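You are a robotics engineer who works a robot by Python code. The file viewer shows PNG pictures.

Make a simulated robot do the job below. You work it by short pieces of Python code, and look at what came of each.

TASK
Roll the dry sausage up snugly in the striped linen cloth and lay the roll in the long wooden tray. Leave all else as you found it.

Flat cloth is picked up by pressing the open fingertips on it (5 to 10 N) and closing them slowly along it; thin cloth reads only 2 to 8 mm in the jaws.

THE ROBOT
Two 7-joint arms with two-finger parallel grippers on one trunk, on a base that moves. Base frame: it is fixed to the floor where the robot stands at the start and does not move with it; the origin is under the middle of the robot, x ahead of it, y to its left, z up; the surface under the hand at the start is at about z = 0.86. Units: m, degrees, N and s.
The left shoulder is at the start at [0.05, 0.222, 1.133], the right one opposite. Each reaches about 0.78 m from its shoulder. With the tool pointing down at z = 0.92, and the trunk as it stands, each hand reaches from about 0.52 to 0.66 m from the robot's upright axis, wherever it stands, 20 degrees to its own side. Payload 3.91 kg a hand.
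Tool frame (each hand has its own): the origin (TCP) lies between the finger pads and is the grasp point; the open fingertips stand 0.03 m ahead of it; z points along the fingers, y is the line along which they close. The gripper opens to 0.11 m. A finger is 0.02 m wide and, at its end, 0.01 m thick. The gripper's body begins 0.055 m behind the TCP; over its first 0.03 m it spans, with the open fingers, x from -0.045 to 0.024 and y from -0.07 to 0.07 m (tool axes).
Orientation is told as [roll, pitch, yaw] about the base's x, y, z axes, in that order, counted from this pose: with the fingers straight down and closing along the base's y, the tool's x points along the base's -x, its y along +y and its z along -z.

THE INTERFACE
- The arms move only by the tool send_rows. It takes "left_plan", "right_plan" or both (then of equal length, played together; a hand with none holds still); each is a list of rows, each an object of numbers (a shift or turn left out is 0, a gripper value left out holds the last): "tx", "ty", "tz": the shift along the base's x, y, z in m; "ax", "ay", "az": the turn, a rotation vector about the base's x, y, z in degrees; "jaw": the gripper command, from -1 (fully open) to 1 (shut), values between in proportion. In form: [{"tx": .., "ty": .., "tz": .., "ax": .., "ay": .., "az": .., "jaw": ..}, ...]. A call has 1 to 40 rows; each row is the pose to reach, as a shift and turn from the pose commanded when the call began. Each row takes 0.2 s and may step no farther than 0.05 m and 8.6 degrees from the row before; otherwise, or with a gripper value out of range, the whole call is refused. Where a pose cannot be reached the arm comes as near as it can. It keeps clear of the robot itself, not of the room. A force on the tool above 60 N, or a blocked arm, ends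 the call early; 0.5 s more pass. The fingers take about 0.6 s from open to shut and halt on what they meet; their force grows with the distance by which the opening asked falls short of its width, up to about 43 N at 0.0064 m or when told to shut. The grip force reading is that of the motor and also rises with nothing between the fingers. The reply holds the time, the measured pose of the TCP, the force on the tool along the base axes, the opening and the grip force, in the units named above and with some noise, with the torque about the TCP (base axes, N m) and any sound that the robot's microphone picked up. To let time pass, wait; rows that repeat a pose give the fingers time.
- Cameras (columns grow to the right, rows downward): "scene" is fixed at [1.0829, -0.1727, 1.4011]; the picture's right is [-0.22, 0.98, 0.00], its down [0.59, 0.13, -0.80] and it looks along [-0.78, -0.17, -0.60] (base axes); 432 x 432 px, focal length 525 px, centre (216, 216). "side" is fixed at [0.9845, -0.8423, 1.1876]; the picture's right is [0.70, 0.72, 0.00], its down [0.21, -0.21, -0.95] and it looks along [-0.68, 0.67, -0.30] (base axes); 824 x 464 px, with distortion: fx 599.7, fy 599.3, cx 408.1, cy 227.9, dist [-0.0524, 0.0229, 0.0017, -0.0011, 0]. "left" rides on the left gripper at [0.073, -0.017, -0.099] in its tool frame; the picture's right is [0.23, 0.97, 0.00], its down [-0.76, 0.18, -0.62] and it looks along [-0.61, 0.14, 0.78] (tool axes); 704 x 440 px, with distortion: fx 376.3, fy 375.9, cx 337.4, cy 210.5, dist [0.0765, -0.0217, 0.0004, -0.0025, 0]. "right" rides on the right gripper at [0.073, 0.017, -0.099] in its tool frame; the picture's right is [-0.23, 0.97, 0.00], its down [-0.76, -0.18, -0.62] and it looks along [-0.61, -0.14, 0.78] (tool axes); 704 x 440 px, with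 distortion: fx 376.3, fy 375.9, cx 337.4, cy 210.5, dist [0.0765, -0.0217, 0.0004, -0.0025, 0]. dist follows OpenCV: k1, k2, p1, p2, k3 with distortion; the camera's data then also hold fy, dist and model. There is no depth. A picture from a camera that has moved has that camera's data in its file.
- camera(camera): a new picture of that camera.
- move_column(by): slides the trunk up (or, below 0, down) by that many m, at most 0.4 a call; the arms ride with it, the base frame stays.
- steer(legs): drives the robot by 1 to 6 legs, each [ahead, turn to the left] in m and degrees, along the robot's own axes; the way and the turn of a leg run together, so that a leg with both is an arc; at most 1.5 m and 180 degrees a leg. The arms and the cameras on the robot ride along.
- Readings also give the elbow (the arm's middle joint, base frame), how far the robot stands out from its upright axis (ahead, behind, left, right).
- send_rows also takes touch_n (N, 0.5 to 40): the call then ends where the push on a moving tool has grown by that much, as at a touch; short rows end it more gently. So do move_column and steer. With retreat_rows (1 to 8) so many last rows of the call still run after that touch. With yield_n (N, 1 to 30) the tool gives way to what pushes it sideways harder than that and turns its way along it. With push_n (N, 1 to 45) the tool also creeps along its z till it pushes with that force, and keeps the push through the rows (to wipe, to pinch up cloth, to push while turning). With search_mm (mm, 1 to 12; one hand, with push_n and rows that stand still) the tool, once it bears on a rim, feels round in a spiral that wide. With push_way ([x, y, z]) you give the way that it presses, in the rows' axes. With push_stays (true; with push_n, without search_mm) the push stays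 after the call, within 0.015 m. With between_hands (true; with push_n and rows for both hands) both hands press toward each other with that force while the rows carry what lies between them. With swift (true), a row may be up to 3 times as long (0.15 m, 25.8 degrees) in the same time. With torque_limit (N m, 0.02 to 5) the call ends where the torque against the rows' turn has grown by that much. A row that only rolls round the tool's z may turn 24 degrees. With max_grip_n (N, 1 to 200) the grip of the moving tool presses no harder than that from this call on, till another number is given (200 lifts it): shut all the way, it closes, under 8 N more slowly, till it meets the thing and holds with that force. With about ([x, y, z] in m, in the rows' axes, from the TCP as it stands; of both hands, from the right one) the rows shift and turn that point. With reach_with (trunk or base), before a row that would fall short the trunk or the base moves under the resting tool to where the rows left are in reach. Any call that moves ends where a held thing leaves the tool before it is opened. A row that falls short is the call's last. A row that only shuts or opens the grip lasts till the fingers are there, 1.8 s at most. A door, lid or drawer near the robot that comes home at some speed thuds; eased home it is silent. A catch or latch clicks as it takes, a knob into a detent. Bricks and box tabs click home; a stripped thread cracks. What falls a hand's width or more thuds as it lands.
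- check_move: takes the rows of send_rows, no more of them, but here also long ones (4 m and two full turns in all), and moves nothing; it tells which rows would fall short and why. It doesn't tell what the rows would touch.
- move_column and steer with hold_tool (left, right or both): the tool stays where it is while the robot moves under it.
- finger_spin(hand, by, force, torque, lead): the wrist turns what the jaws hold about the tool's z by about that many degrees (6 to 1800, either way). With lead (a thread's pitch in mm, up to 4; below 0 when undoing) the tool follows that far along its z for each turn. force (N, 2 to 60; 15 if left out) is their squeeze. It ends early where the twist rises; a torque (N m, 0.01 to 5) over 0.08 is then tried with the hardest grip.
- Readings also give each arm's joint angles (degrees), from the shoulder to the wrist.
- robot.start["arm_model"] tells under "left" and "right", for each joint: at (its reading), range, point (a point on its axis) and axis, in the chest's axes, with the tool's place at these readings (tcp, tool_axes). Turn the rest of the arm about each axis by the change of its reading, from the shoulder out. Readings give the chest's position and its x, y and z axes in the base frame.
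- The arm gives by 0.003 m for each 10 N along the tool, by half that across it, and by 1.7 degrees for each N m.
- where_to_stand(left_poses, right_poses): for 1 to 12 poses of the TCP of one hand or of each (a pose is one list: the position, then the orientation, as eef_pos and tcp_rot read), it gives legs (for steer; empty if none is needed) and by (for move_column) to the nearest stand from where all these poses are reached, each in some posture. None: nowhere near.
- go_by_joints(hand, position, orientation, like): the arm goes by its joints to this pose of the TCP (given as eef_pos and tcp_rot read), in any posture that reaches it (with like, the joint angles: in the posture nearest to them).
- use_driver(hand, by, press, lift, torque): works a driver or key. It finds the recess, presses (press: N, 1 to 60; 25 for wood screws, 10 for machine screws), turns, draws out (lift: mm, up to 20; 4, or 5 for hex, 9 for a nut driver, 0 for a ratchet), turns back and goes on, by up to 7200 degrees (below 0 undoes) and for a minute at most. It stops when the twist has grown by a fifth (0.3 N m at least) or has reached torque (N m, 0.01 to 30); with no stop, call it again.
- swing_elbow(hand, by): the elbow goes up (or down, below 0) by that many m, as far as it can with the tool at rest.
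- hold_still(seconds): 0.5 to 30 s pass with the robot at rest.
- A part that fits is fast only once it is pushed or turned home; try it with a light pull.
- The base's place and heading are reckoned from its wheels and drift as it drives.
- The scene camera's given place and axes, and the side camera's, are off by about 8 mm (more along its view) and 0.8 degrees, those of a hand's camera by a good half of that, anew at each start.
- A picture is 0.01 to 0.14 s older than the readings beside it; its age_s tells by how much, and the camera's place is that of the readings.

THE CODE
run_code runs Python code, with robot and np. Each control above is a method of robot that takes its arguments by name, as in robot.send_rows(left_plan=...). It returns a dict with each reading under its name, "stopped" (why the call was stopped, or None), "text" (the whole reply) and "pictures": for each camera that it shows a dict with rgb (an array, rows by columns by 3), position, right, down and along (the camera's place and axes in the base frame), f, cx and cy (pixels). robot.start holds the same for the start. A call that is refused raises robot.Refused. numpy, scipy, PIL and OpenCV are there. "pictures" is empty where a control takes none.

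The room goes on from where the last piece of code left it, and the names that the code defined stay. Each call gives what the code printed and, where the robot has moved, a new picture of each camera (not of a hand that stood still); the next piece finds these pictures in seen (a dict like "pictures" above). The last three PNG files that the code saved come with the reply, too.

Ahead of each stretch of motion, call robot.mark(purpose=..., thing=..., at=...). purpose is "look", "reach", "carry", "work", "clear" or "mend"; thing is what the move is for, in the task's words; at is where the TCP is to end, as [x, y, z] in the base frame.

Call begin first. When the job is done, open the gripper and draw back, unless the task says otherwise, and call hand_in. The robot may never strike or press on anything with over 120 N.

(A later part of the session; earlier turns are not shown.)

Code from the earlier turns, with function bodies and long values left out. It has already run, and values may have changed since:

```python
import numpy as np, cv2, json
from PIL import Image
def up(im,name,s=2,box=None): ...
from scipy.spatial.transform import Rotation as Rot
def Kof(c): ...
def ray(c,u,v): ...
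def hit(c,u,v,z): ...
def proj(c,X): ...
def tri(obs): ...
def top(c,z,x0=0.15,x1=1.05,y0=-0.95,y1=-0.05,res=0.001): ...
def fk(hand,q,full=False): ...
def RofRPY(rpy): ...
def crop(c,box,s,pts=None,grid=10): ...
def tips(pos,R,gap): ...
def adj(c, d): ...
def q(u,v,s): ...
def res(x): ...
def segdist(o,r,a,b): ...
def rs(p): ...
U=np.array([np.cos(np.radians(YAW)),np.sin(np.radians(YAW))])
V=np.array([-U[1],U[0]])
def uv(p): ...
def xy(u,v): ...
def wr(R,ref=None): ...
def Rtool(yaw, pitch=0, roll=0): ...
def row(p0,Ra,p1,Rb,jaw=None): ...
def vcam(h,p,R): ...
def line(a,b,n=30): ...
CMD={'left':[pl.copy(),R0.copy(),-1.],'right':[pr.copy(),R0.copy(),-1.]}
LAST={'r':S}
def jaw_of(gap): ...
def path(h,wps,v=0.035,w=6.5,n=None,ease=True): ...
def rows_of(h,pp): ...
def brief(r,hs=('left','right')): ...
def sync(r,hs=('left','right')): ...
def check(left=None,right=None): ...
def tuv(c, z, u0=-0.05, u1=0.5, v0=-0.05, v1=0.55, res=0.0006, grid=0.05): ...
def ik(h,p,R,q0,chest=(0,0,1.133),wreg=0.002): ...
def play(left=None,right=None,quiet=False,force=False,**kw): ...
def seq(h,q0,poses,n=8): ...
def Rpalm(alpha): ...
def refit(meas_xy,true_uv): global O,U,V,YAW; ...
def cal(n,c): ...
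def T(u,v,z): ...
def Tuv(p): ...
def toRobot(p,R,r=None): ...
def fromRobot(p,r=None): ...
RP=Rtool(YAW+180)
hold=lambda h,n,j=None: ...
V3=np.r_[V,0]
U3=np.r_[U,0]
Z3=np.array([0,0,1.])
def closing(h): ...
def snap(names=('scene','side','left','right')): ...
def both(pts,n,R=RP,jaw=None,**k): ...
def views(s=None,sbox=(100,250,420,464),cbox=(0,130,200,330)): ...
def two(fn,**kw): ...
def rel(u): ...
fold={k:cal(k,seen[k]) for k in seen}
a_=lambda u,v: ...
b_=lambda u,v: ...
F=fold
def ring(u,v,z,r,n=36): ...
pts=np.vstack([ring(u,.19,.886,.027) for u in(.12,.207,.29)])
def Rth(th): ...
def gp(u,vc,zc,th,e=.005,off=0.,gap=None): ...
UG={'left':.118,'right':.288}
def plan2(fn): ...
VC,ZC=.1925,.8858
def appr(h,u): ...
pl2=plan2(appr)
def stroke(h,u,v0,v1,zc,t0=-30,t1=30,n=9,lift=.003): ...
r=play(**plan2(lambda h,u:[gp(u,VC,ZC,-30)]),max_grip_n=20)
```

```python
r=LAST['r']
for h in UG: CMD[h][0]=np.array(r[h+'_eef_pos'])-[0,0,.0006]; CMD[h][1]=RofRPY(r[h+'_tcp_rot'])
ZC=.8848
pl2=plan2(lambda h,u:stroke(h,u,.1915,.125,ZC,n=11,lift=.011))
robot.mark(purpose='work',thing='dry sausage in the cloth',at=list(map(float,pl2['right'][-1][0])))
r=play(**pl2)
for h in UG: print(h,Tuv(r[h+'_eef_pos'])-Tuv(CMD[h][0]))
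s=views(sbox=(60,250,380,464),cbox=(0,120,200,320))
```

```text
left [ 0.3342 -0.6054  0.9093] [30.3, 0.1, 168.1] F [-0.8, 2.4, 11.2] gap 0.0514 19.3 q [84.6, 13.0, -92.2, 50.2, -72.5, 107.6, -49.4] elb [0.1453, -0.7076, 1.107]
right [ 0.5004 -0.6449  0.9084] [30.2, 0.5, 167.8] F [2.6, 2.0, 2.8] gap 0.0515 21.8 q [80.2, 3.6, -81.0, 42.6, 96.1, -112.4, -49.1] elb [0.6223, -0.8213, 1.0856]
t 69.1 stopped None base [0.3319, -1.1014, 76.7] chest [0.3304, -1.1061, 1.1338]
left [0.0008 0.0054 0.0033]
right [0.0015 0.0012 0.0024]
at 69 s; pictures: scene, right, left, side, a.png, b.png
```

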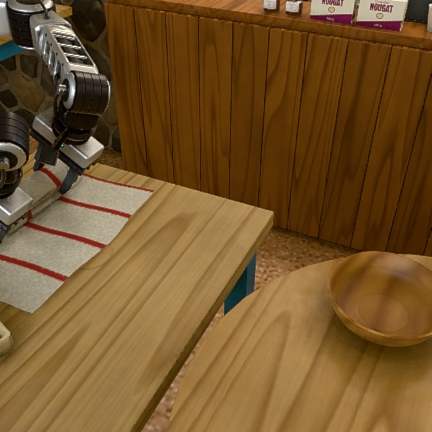

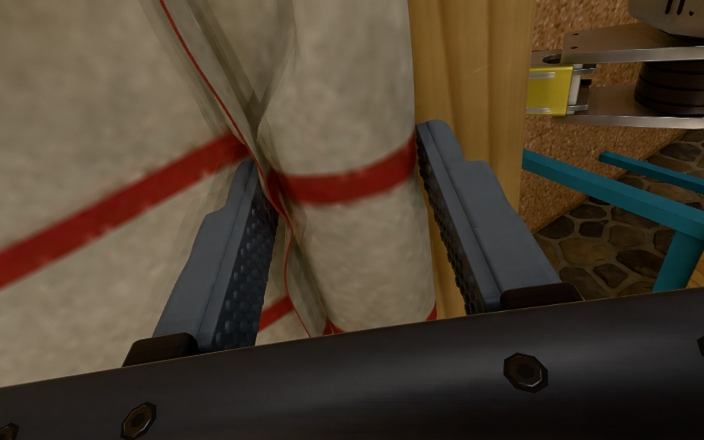

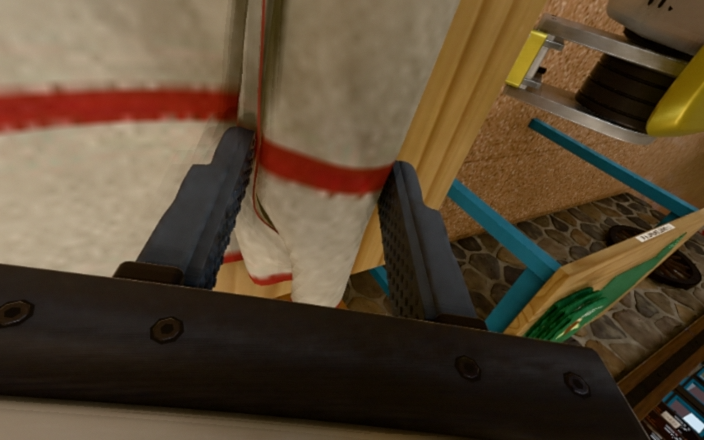

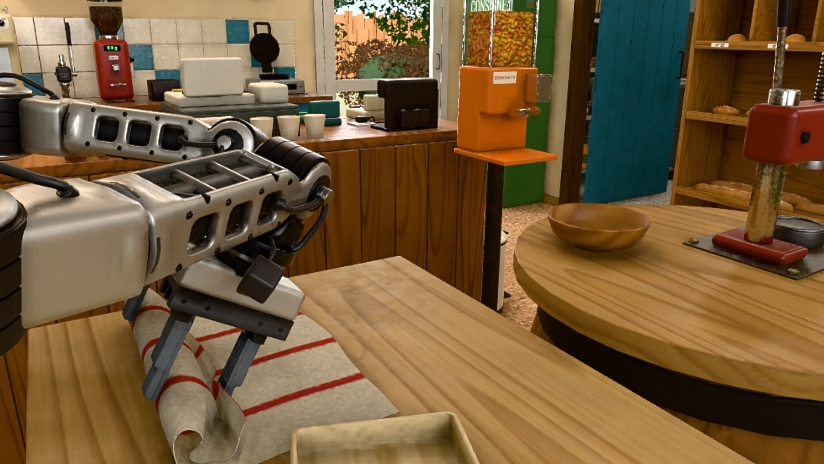

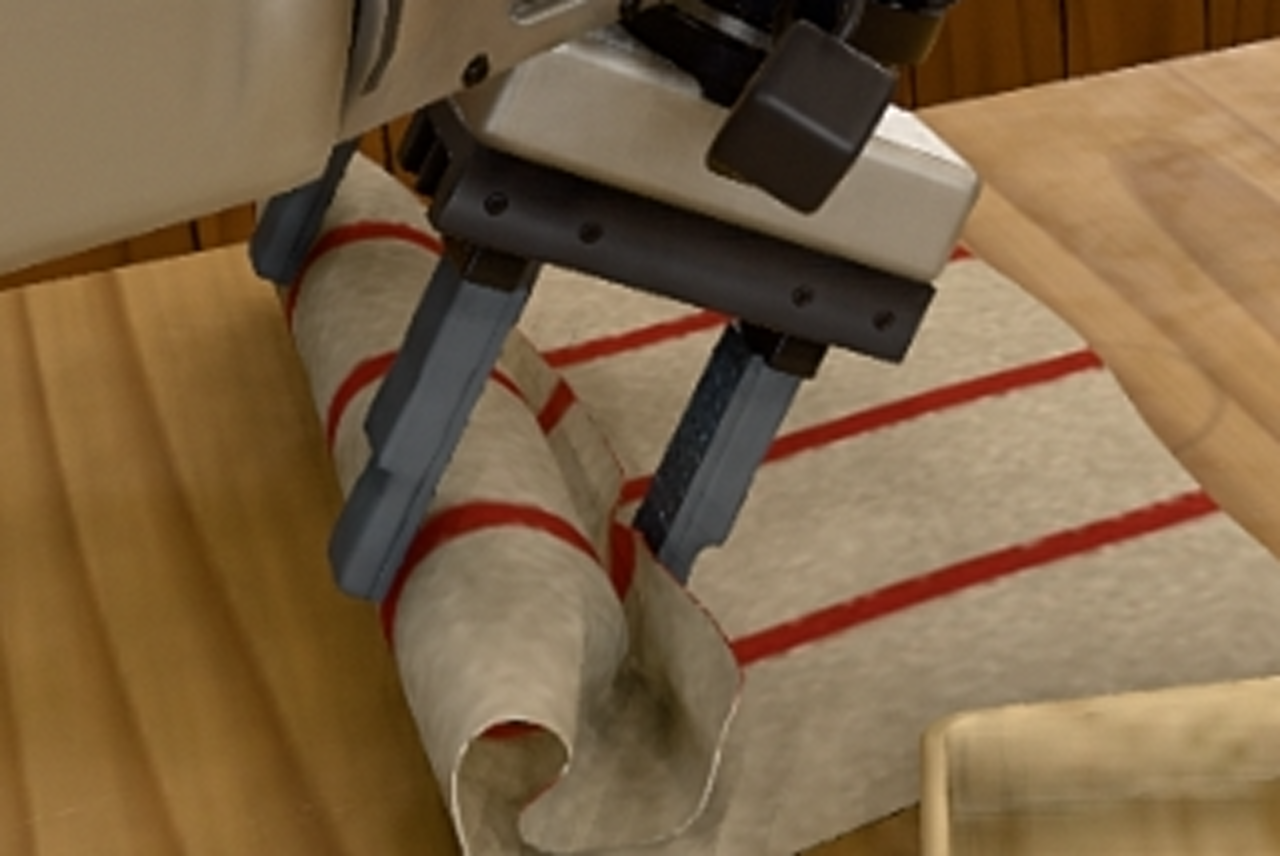

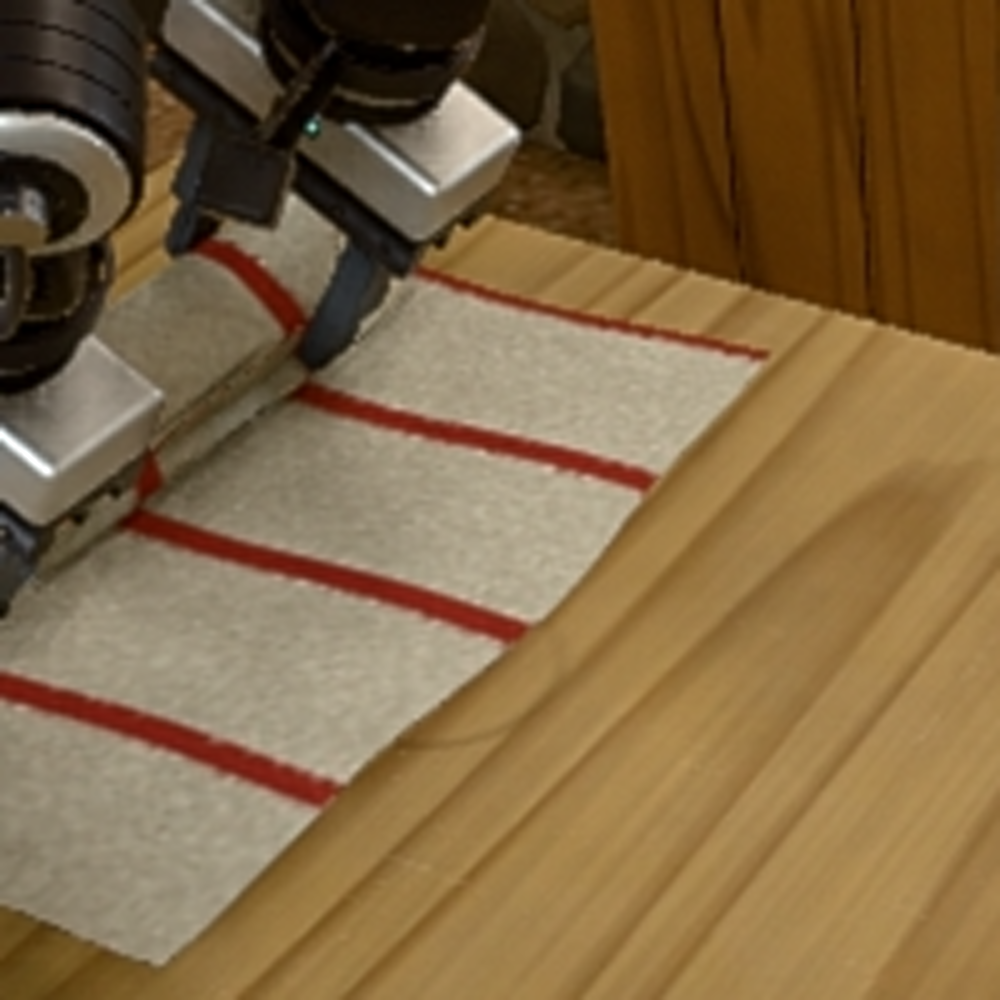

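```python
def back(h,u,vc,zc,w=.052,t1=30,t0=-29):
    return [gp(u,vc,zc+.001,t1-2,off=-.002,gap=w+.008),gp(u,vc,zc+.002,t1-8,off=0,gap=w+.018)]+[gp(u,vc,zc+.002,t,gap=w+.019) for t in np.linspace(t1-8,t0+4,8)[1:]]
def errs(r):
    for h in UG: print(h,'err',np.round((Tuv(r[h+'_eef_pos'])-Tuv(CMD[h][0]))*1000,1))
VC=.126;ZC=.8855
pl2=plan2(lambda h,u:back(h,u,VC,ZC))
robot.mark(purpose='reach',thing='dry sausage in the cloth',at=list(map(float,pl2['right'][-1][0])))
r=play(**pl2); errs(r)
s=views(sbox=(60,250,380,464),cbox=(0,120,200,320))
```

```text
left [ 0.3282 -0.6279  0.9073] [-24.5, 0.1, 168.4] F [0.3, -0.6, 0.5] gap 0.0706 0.0 q [90.1, 36.0, -100.0, 113.2, -118.7, 77.0, -6.1] elb [0.0278, -0.7252, 1.1256]
right [ 0.4939 -0.6655  0.9084] [-24.8, 0.2, 167.7] F [-0.1, 0.9, 0.8] gap 0.0698 0.1 q [83.3, 27.6, -91.9, 108.6, 58.0, -83.6, -7.7] elb [0.7372, -0.8716, 1.0962]
t 71.4 stopped None base [0.3319, -1.1015, 76.7] chest [0.3315, -1.1045, 1.1303]
left err [-0.5  3.7 -2.4]
right err [-0.6  1.3 -1.3]
at 72 s; pictures: scene, right, left, side, a.png, b.png
```

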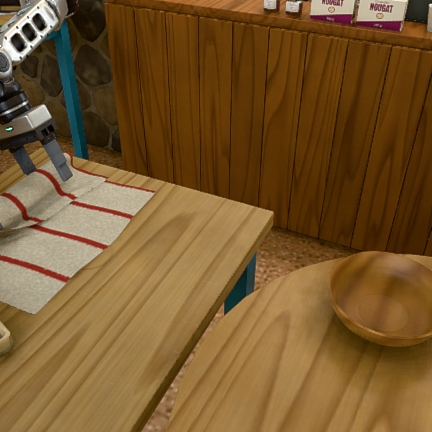

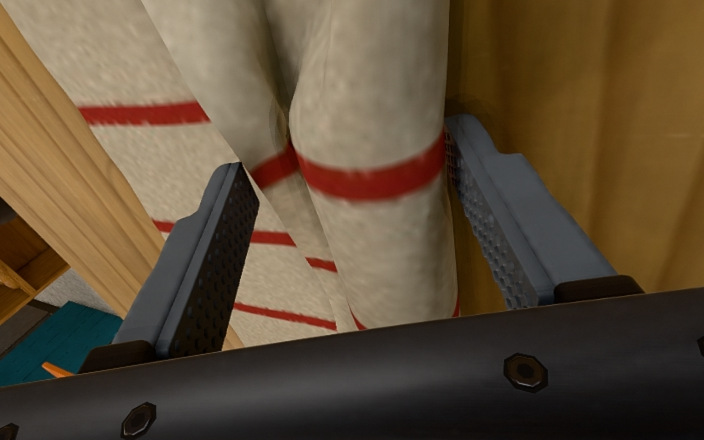

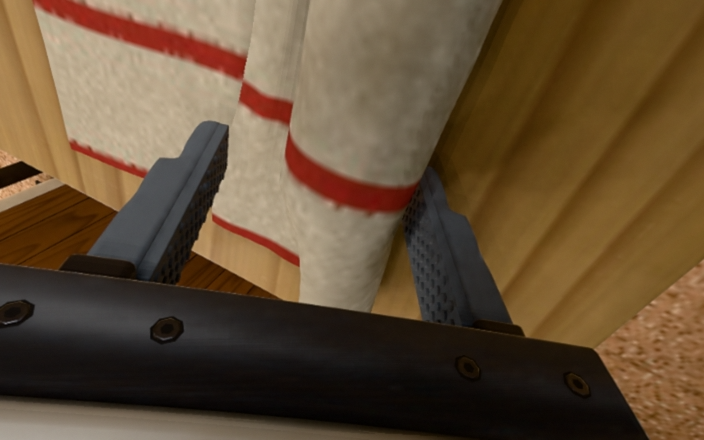

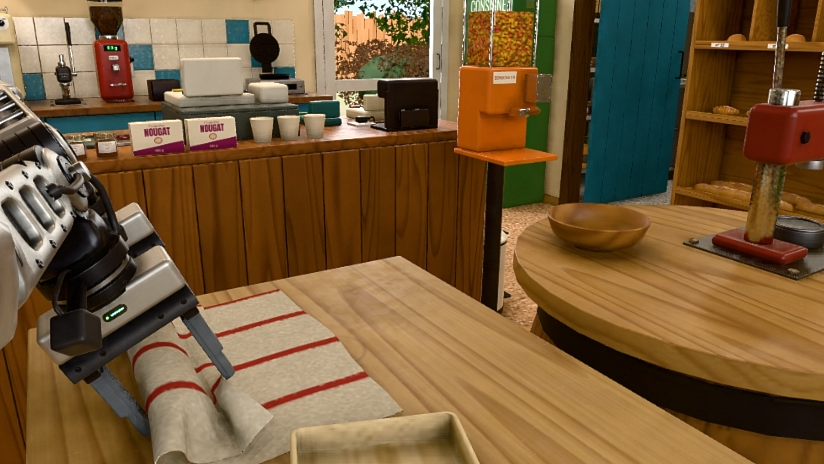

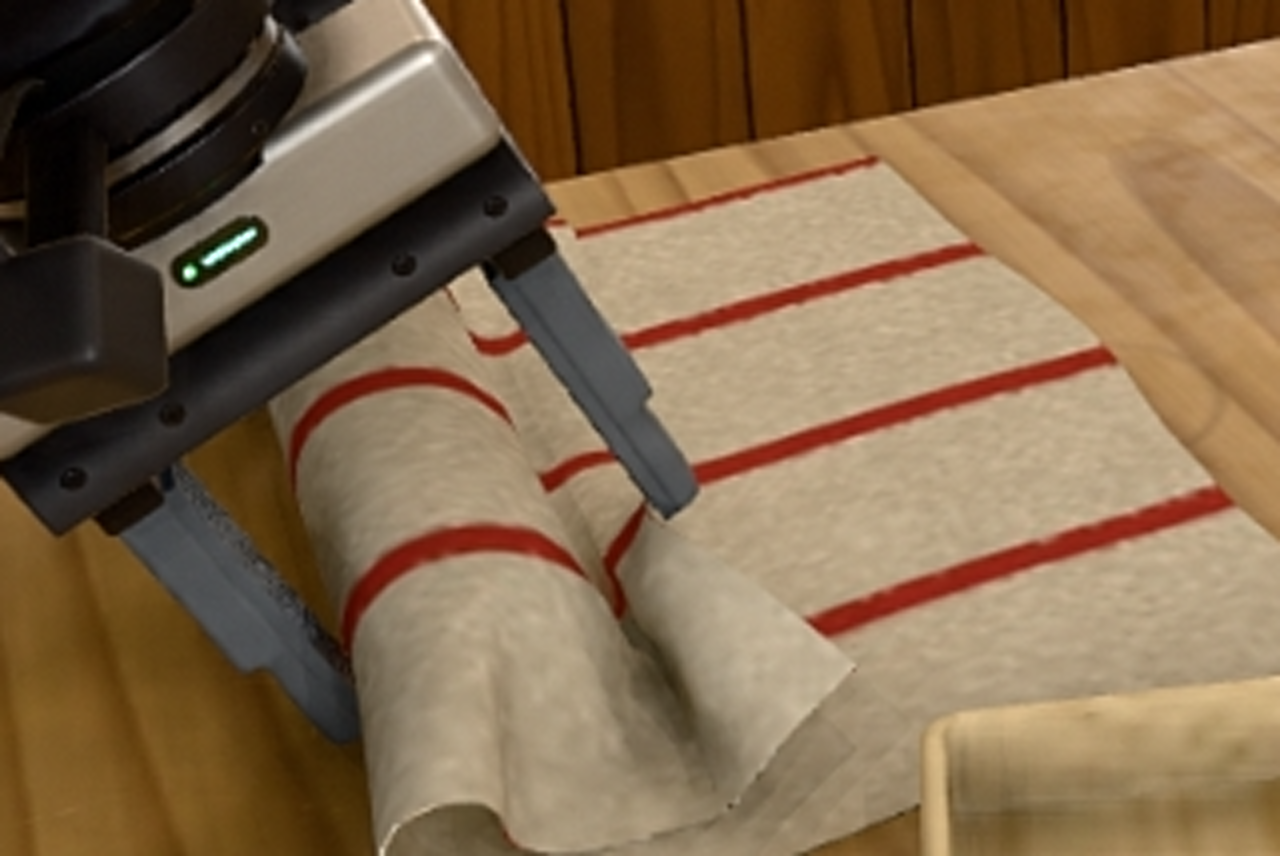

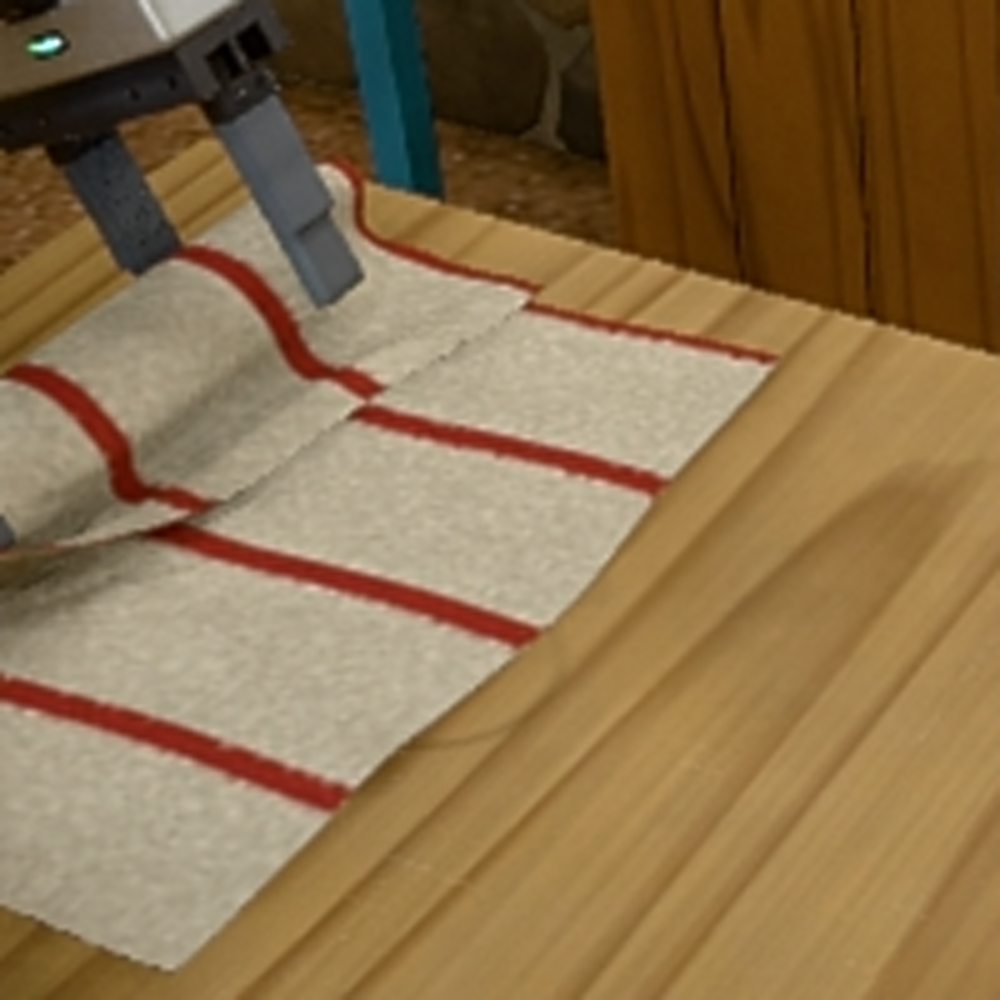

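```python
F={k:cal(k,seen[k]) for k in seen}; st2=F
a_=lambda u,v:(60+u/4-.5,250+v/4-.5); b_=lambda u,v:(u/5-.5,120+v/5-.5)
for nm,obs in {'edge2':[(F['scene'],*b_(377,390)),(F['left'],242,92)],
 'edge3':[(F['scene'],*b_(208,506)),(F['right'],307,262)],
 'edge4':[(F['side'],*a_(645,511)),(F['right'],253,178)],
 'edge1':[(F['scene'],*b_(528,293)),(F['left'],214,216)]}.items():
    X,e=tri(obs); print(nm,Tuv(X),np.array(e))
print('tail',[Tuv(hit(F['scene'],*b_(u,v),.86))[:2] for u,v in[(778,358),(660,487),(535,637),(342,800),(175,968)]])
print('tail side',[Tuv(hit(F['side'],*a_(u,v),.86))[:2] for u,v in[(878,158),(982,248),(1110,353),(1228,495)]])
def axis_from_sil(c,pix,sign,z=.8855,R=.0265):
    out=[]
    for u,v in pix:
        d=ray(c,u,v); d=np.array([d[:2]@U,d[:2]@V,d[2]]); o=Tuv(c['position'])
        n=np.array([d[2],-d[1]]); n/=np.linalg.norm(n); n*=np.sign(n[0])
        vc=o[1]+(sign*R-n[1]*(z-o[2]))/n[0]; t=(z-o[2])/d[2]; out.append((round(o[0]+t*d[0],3),round(vc,4)))
    return out
print('rear R',axis_from_sil(F['right'],[(446,100),(455,280)],1),'front R',axis_from_sil(F['right'],[(291,130),(345,300)],-1))
print('rear L',axis_from_sil(F['left'],[(430,155),(490,20)],1),'front L',axis_from_sil(F['left'],[(287,140),(305,25)],-1))
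for vc in (.12,.10,.085):
  for th in (35,40,45,50):
    pl2=plan2(lambda h,u:[gp(u,.12,.886,t,gap=.07) for t in np.linspace(-20,30,8)]+[gp(u,.12+(vc-.12)*a,.886+.035*a,30+(th-30)*a) for a in(.25,.5,.75,1)]+[gp(u,vc+.005,.90,th),gp(u,vc+.012,.886,30)])
    print(vc,th,check(**pl2)[:260])
```

```text
edge2 [0.1219 0.181  0.8612] [0.0014 0.0014]
edge3 [0.2068 0.1778 0.8665] [0.0005 0.0005]
edge4 [0.2875 0.1611 0.8938] [0.0006 0.0006]
edge1 [0.0425 0.1921 0.861 ] [0.0003 0.0003]
tail [array([0.037 , 0.2996]), array([0.1233, 0.3036]), array([0.2087, 0.3112]), array([0.2963, 0.303 ]), array([0.3704, 0.3036])]
tail side [array([0.0379, 0.3019]), array([0.1243, 0.306 ]), array([0.2096, 0.3116]), array([0.2964, 0.3053])]
rear R [(np.float64(0.312), np.float64(0.1157)), (np.float64(0.238), np.float64(0.1167))] front R [(np.float64(0.304), np.float64(0.1081)), (np.float64(0.207), np.float64(0.1106))]
rear L [(np.float64(0.142), np.float64(0.1187)), (np.float64(0.182), np.float64(0.1192))] front L [(np.float64(0.125), np.float64(0.1138)), (np.float64(0.166), np.float64(0.1143))]
0.12 35 every row is in reach
0.12 40 right hand would fall short: row 13 (row 13: joint 3, 6 at its end (1 is at the shoulder); short by 0.008 m and 0.0 degrees; another posture of the arm reaches the last pose; with reach_with the robot looks for a place from which the rows are in reach)
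0.12 45 left hand would fall short: row 12, 13 (row 12: joint 6 at its end (1 is at the shoulder); short by 0.005 m and 2.0 degrees; another posture of the arm reaches the last pose; with reach_with the robot looks for a place from which the rows are in reach)
right h
0.12 50 left hand would fall short: row 12, 13, 14 (row 12: joint 3, 6 at its end (1 is at the shoulder); short by 0.009 m and 6.0 degrees; another posture of the arm reaches the last pose; with reach_with the robot looks for a place from which the rows are in reach)

0.1 35 every row is in reach
0.1 40 every row is in reach
0.1 45 every row is in reach
0.1 50 left hand would fall short: row 13 (row 13: joint 3, 6 at its end (1 is at the shoulder); short by 0.017 m and 1.0 degrees; another posture of the arm reaches the last pose; with reach_with the robot looks for a place from which the rows are in reach)
right ha
0.085 35 every row is in reach
0.085 40 every row is in reach
0.085 45 every row is in reach
0.085 50 right hand would fall short: row 13 (row 13: joint 3, 5, 6 at its end (1 is at the shoulder); short by 0.023 m and 0.0 degrees; another posture of the arm reaches the last pose; with reach_with the robot looks for a place from which the rows are in reach)
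at 72 s; pictures: scene, side
```

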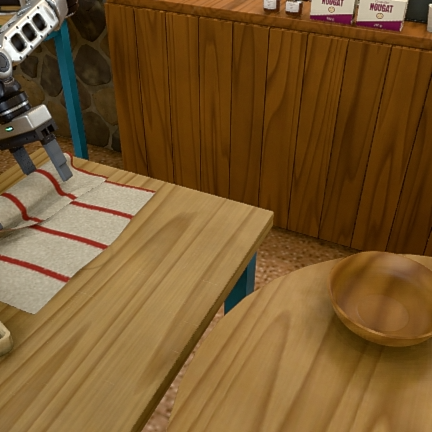

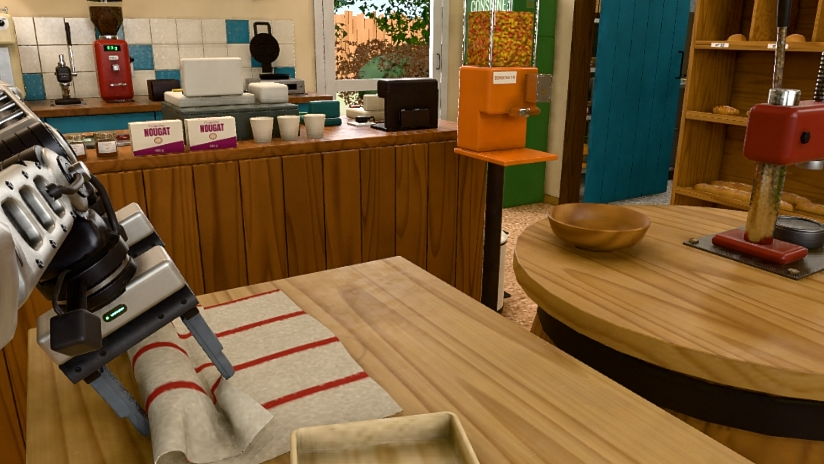

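```python
r=LAST['r']; sync(r)
VC=.1145;ZC=.8860
def regrip(h,u):
    return [gp(u,.121,ZC,-23,-.006,0,.084),gp(u,.118,ZC,-18,-.012,0,.086),gp(u,VC,ZC,-11,-.013,0,.082),gp(u,VC,ZC,-4,-.010,0,.078),gp(u,VC,ZC,3,-.006,0,.076),gp(u,VC,ZC,10,-.001,0,.075),gp(u,VC,ZC,16,.003,0,.074),gp(u,VC,ZC,20,.005,0,.070),gp(u,VC,ZC,22,.005,0,.064)]
pl2=plan2(regrip)
robot.mark(purpose='mend',thing='flap of the striped linen cloth',at=list(map(float,pl2['right'][-1][0])))
r=play(**pl2); errs(r)
pre=snap(('side','scene'))
r=play(**plan2(lambda h,u:[gp(u,VC,ZC,22)])); errs(r)
s=views(sbox=(60,250,380,464),cbox=(0,120,200,320))
```

```text
left [ 0.3307 -0.6257  0.9087] [22.0, 0.1, 168.0] F [0.3, 0.9, 0.3] gap 0.0645 0.2 q [86.4, 21.6, -93.0, 70.2, -74.8, 99.0, -39.6] elb [0.101, -0.7068, 1.1103]
right [ 0.4965 -0.6601  0.9102] [22.1, 0.0, 168.1] F [-0.2, -0.4, -0.5] gap 0.0644 0.2 q [81.4, 12.5, -83.5, 62.9, 97.5, -104.5, -39.2] elb [0.6664, -0.8308, 1.0891]
t 73.8 stopped None base [0.3319, -1.1015, 76.7] chest [0.3316, -1.1045, 1.1303]
left err [ 1.5 -1.6 -0. ]
right err [ 0.9 -0.9  1.5]
left [ 0.3302 -0.6251  0.9092] [22.1, 0.0, 167.7] F [0.5, -0.4, 0.7] gap 0.0516 16.3 q [86.5, 21.6, -92.9, 70.2, -74.7, 99.2, -39.6] elb [0.0981, -0.7122, 1.1118]
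right [ 0.4963 -0.6605  0.9103] [22.2, 0.0, 168.1] F [0.3, 0.6, -0.7] gap 0.0516 17.2 q [81.4, 12.5, -83.5, 62.9, 97.5, -104.6, -39.1] elb [0.6664, -0.8308, 1.0891]
t 74.8 stopped None base [0.3319, -1.1015, 76.7] chest [0.3315, -1.1045, 1.1303]
left err [ 0.9 -1.1  0.5]
right err [ 0.8 -1.4  1.6]
at 75 s; pictures: scene, right, left, side, a.png, b.png
```

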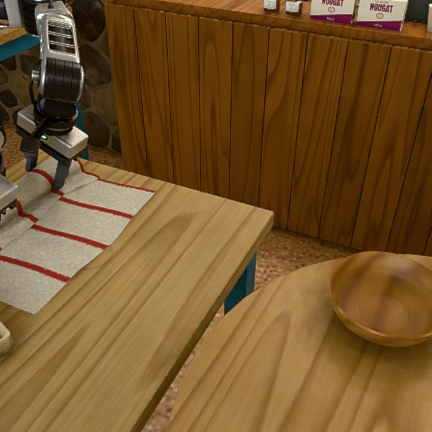

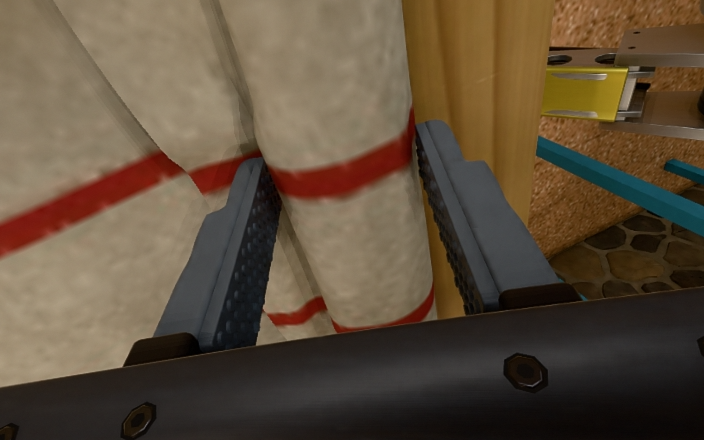

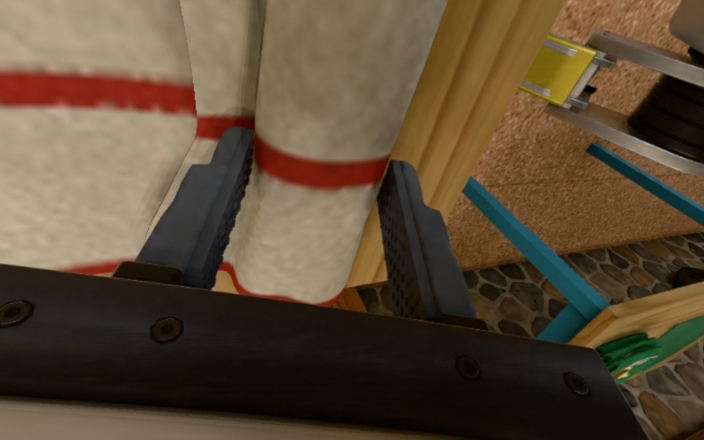

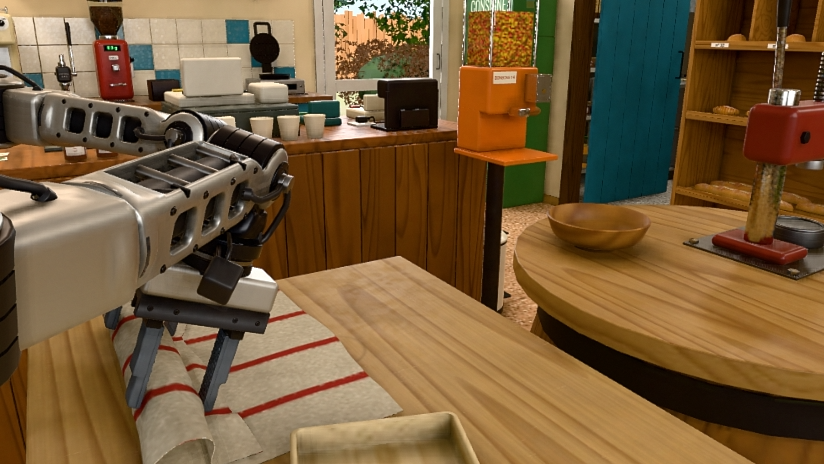

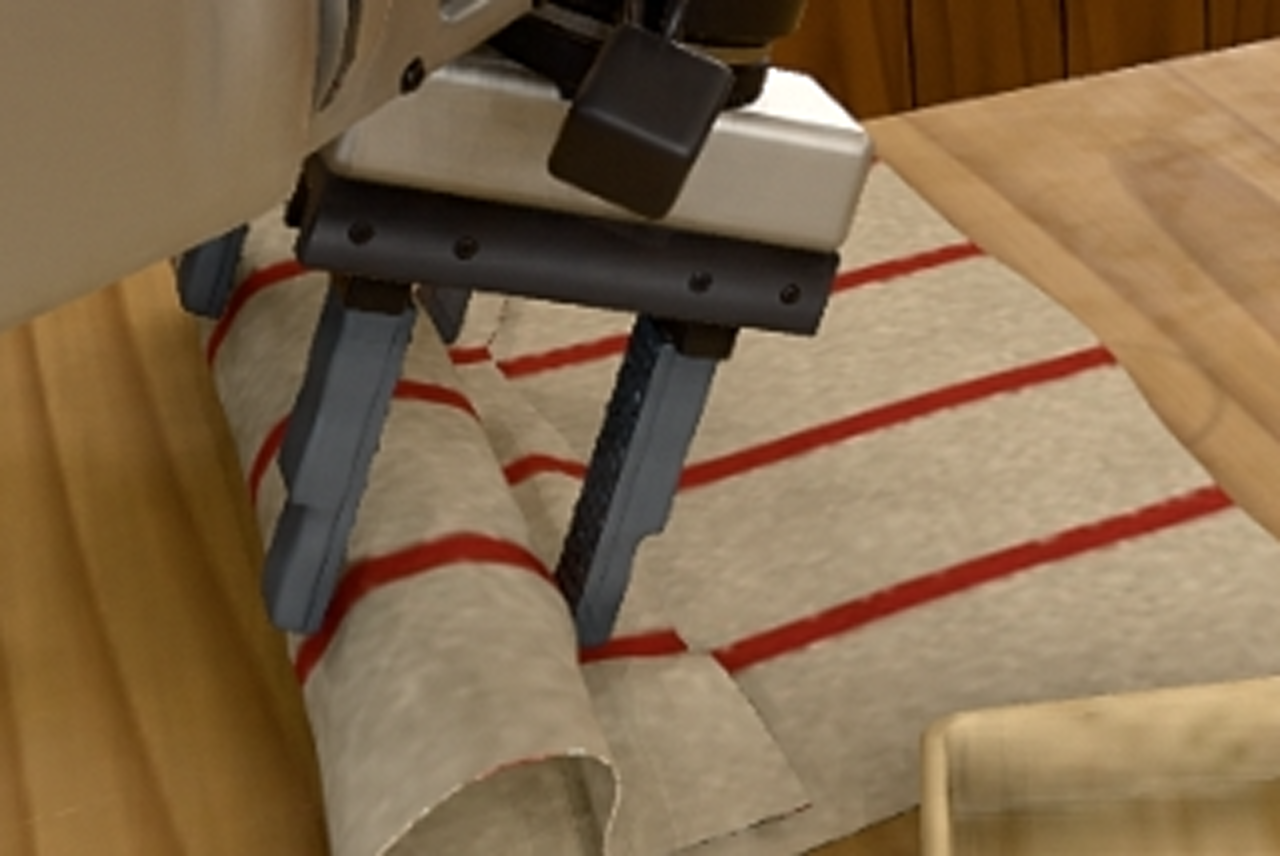

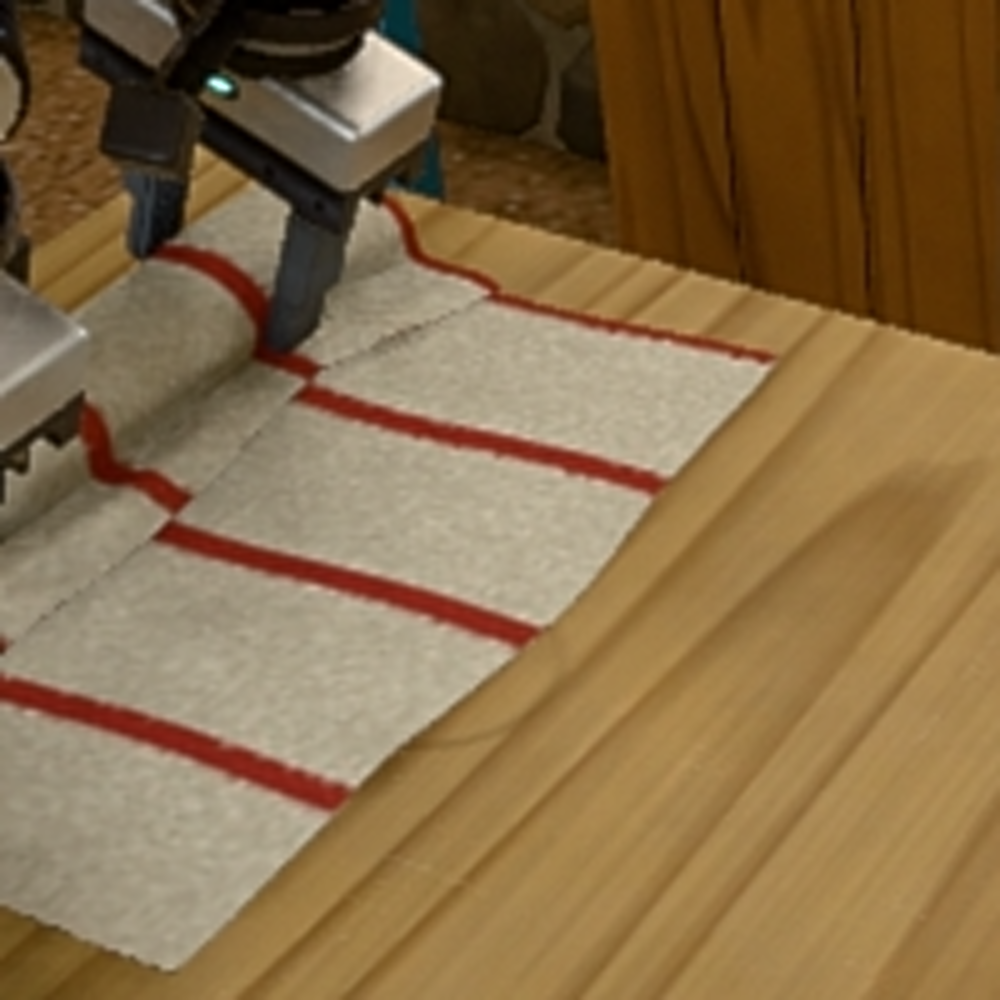

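```python
r=LAST['r']; sync(r)
def up_(h,u):
    return [gp(u,VC+(.092-VC)*a,ZC+.045*b,22+23*c) for a,b,c in [(.05,.1,0),(.15,.3,.05),(.3,.55,.2),(.5,.8,.4),(.7,.95,.65),(.9,1,.87),(1,1,1)]]
pl2=plan2(up_)
robot.mark(purpose='work',thing='flap of the striped linen cloth',at=list(map(float,pl2['right'][-1][0])))
r=play(**pl2); errs(r)
s=views(sbox=(40,230,360,464),cbox=(0,120,200,320))
```

```text
left [ 0.3263 -0.6387  0.9488] [45.0, 0.1, 168.1] F [0.1, -0.4, -1.7] gap 0.0501 20.8 q [90.1, 11.6, -104.1, 48.4, -52.4, 115.2, -49.1] elb [0.1512, -0.7078, 1.132]
right [ 0.4937 -0.6717  0.9478] [44.7, 0.0, 167.8] F [0.8, -0.4, -2.3] gap 0.0503 20.5 q [91.5, 0.1, -111.7, 37.2, 134.2, -115.3, -53.0] elb [0.6078, -0.8138, 1.1358]
t 77.1 stopped None base [0.3319, -1.1015, 76.7] chest [0.3294, -1.1046, 1.1341]
left err [-0.1 -0.9  0.5]
right err [ 0.5  1.5 -0.5]
at 77 s; pictures: scene, right, left, side, a.png, b.png
```

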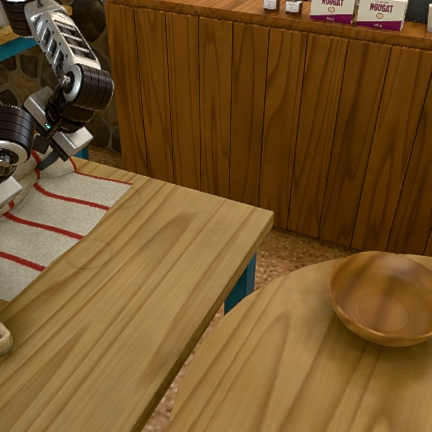

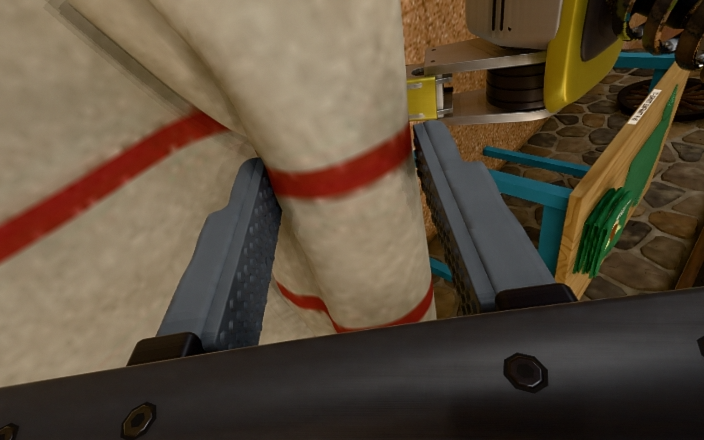

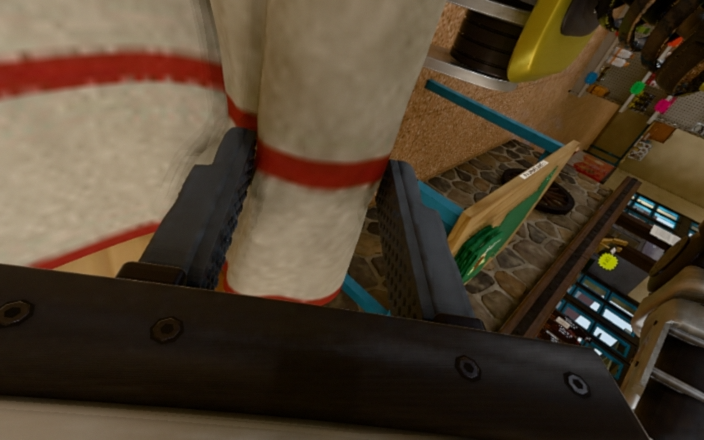

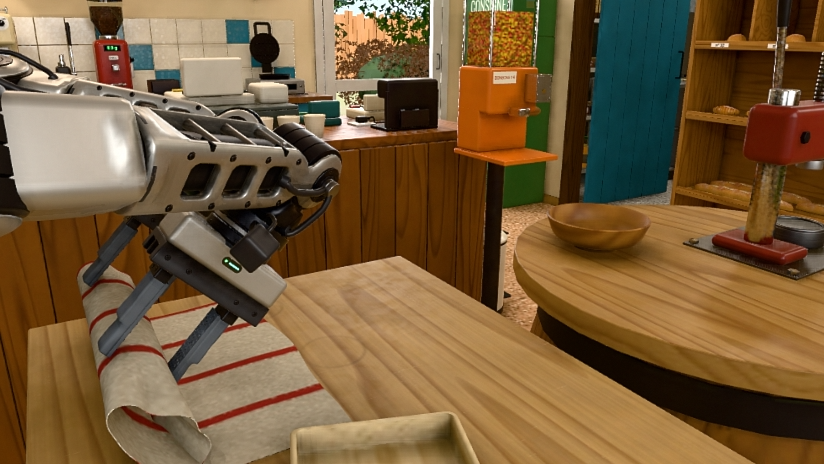

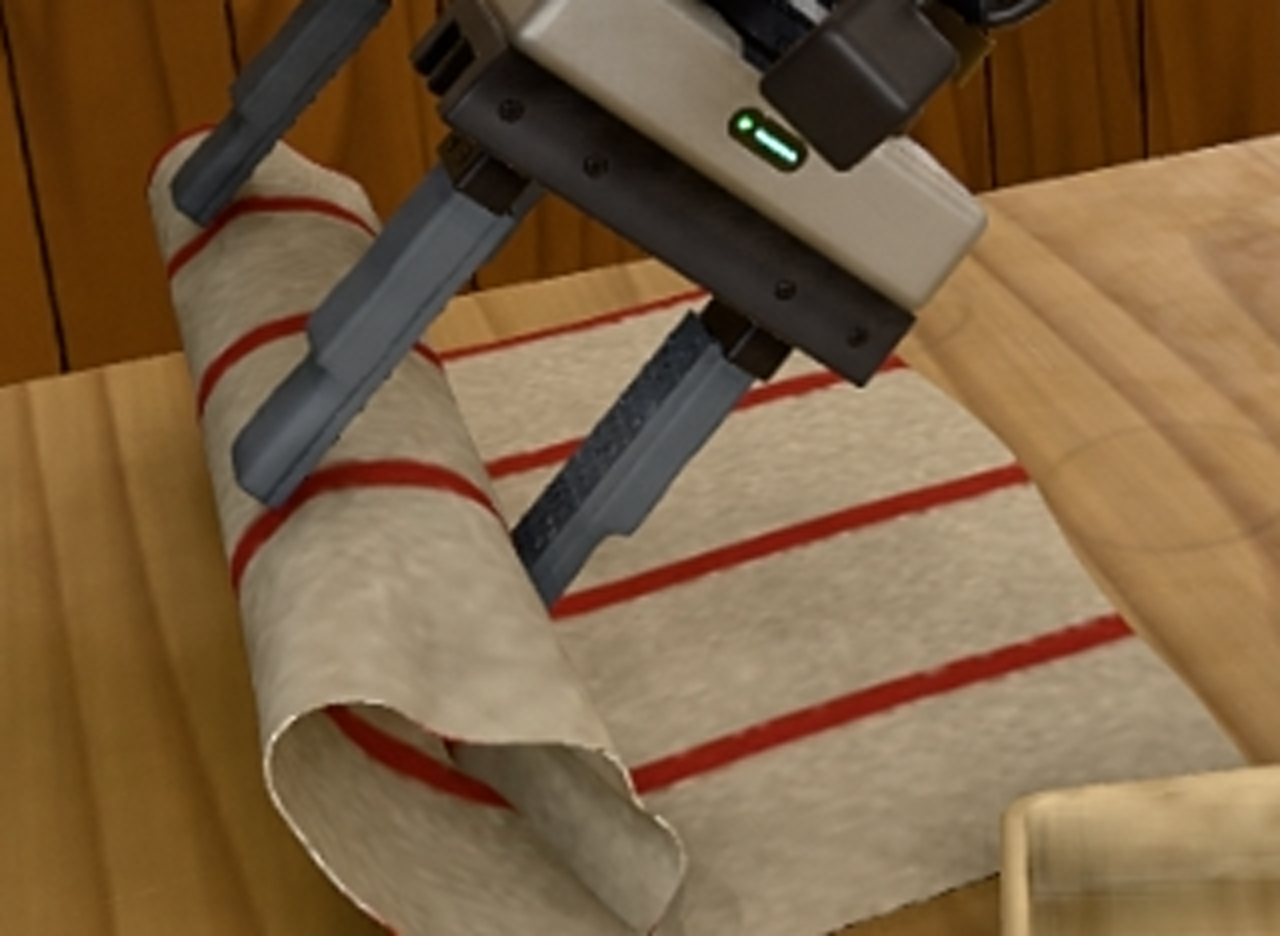

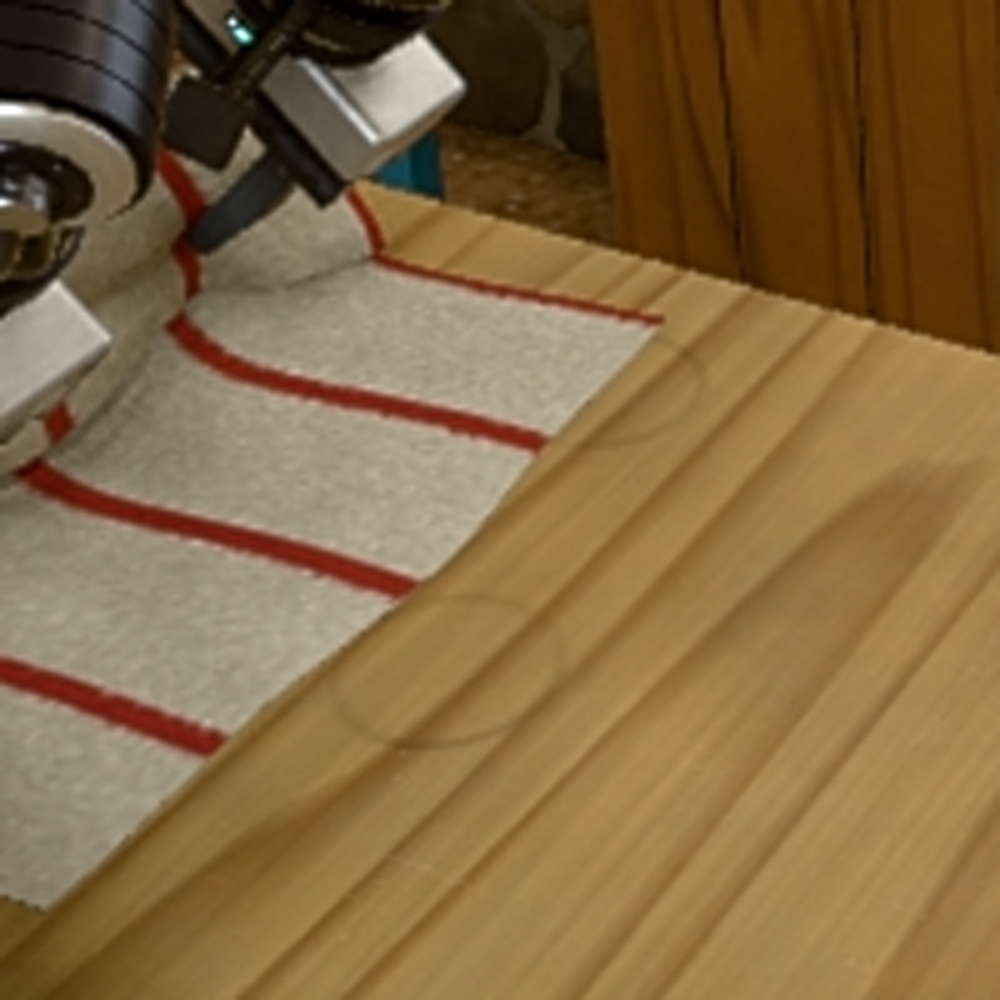

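```python
def down_(h,u):
    return [gp(u,v,ZC+l,t) for v,l,t in [(.096,.037,45),(.102,.028,44),(.109,.019,41),(.115,.011,37),(.114,.007,35),(.107,.0055,34),(.097,.005,33),(.087,.005,32),(.080,.004,31),(.078,.0015,30)]]
pl2=plan2(down_)
robot.mark(purpose='work',thing='dry sausage in the cloth',at=list(map(float,pl2['right'][-1][0])))
r=play(**pl2); errs(r)
s=views(sbox=(20,230,340,464),cbox=(0,120,200,320))
```

```text
left [ 0.3213 -0.6558  0.9084] [29.9, 0.3, 168.2] F [2.1, -0.5, 0.3] gap 0.0504 23.9 q [92.4, 21.7, -106.1, 72.7, -60.0, 95.3, -40.6] elb [0.0971, -0.7061, 1.1408]
right [ 0.4889 -0.6903  0.909 ] [29.7, -0.5, 167.7] F [-2.6, 1.3, 1.7] gap 0.0507 22.6 q [97.7, 10.5, -116.9, 65.9, 130.8, -90.5, -44.5] elb [0.6608, -0.828, 1.1628]
t 79.6 stopped None base [0.3319, -1.1015, 76.7] chest [0.3285, -1.1048, 1.1334]
left err [-1.4  0.4 -0.3]
right err [-0.3  1.4  0.3]
at 80 s; pictures: scene, right, left, side, a.png, b.png
```

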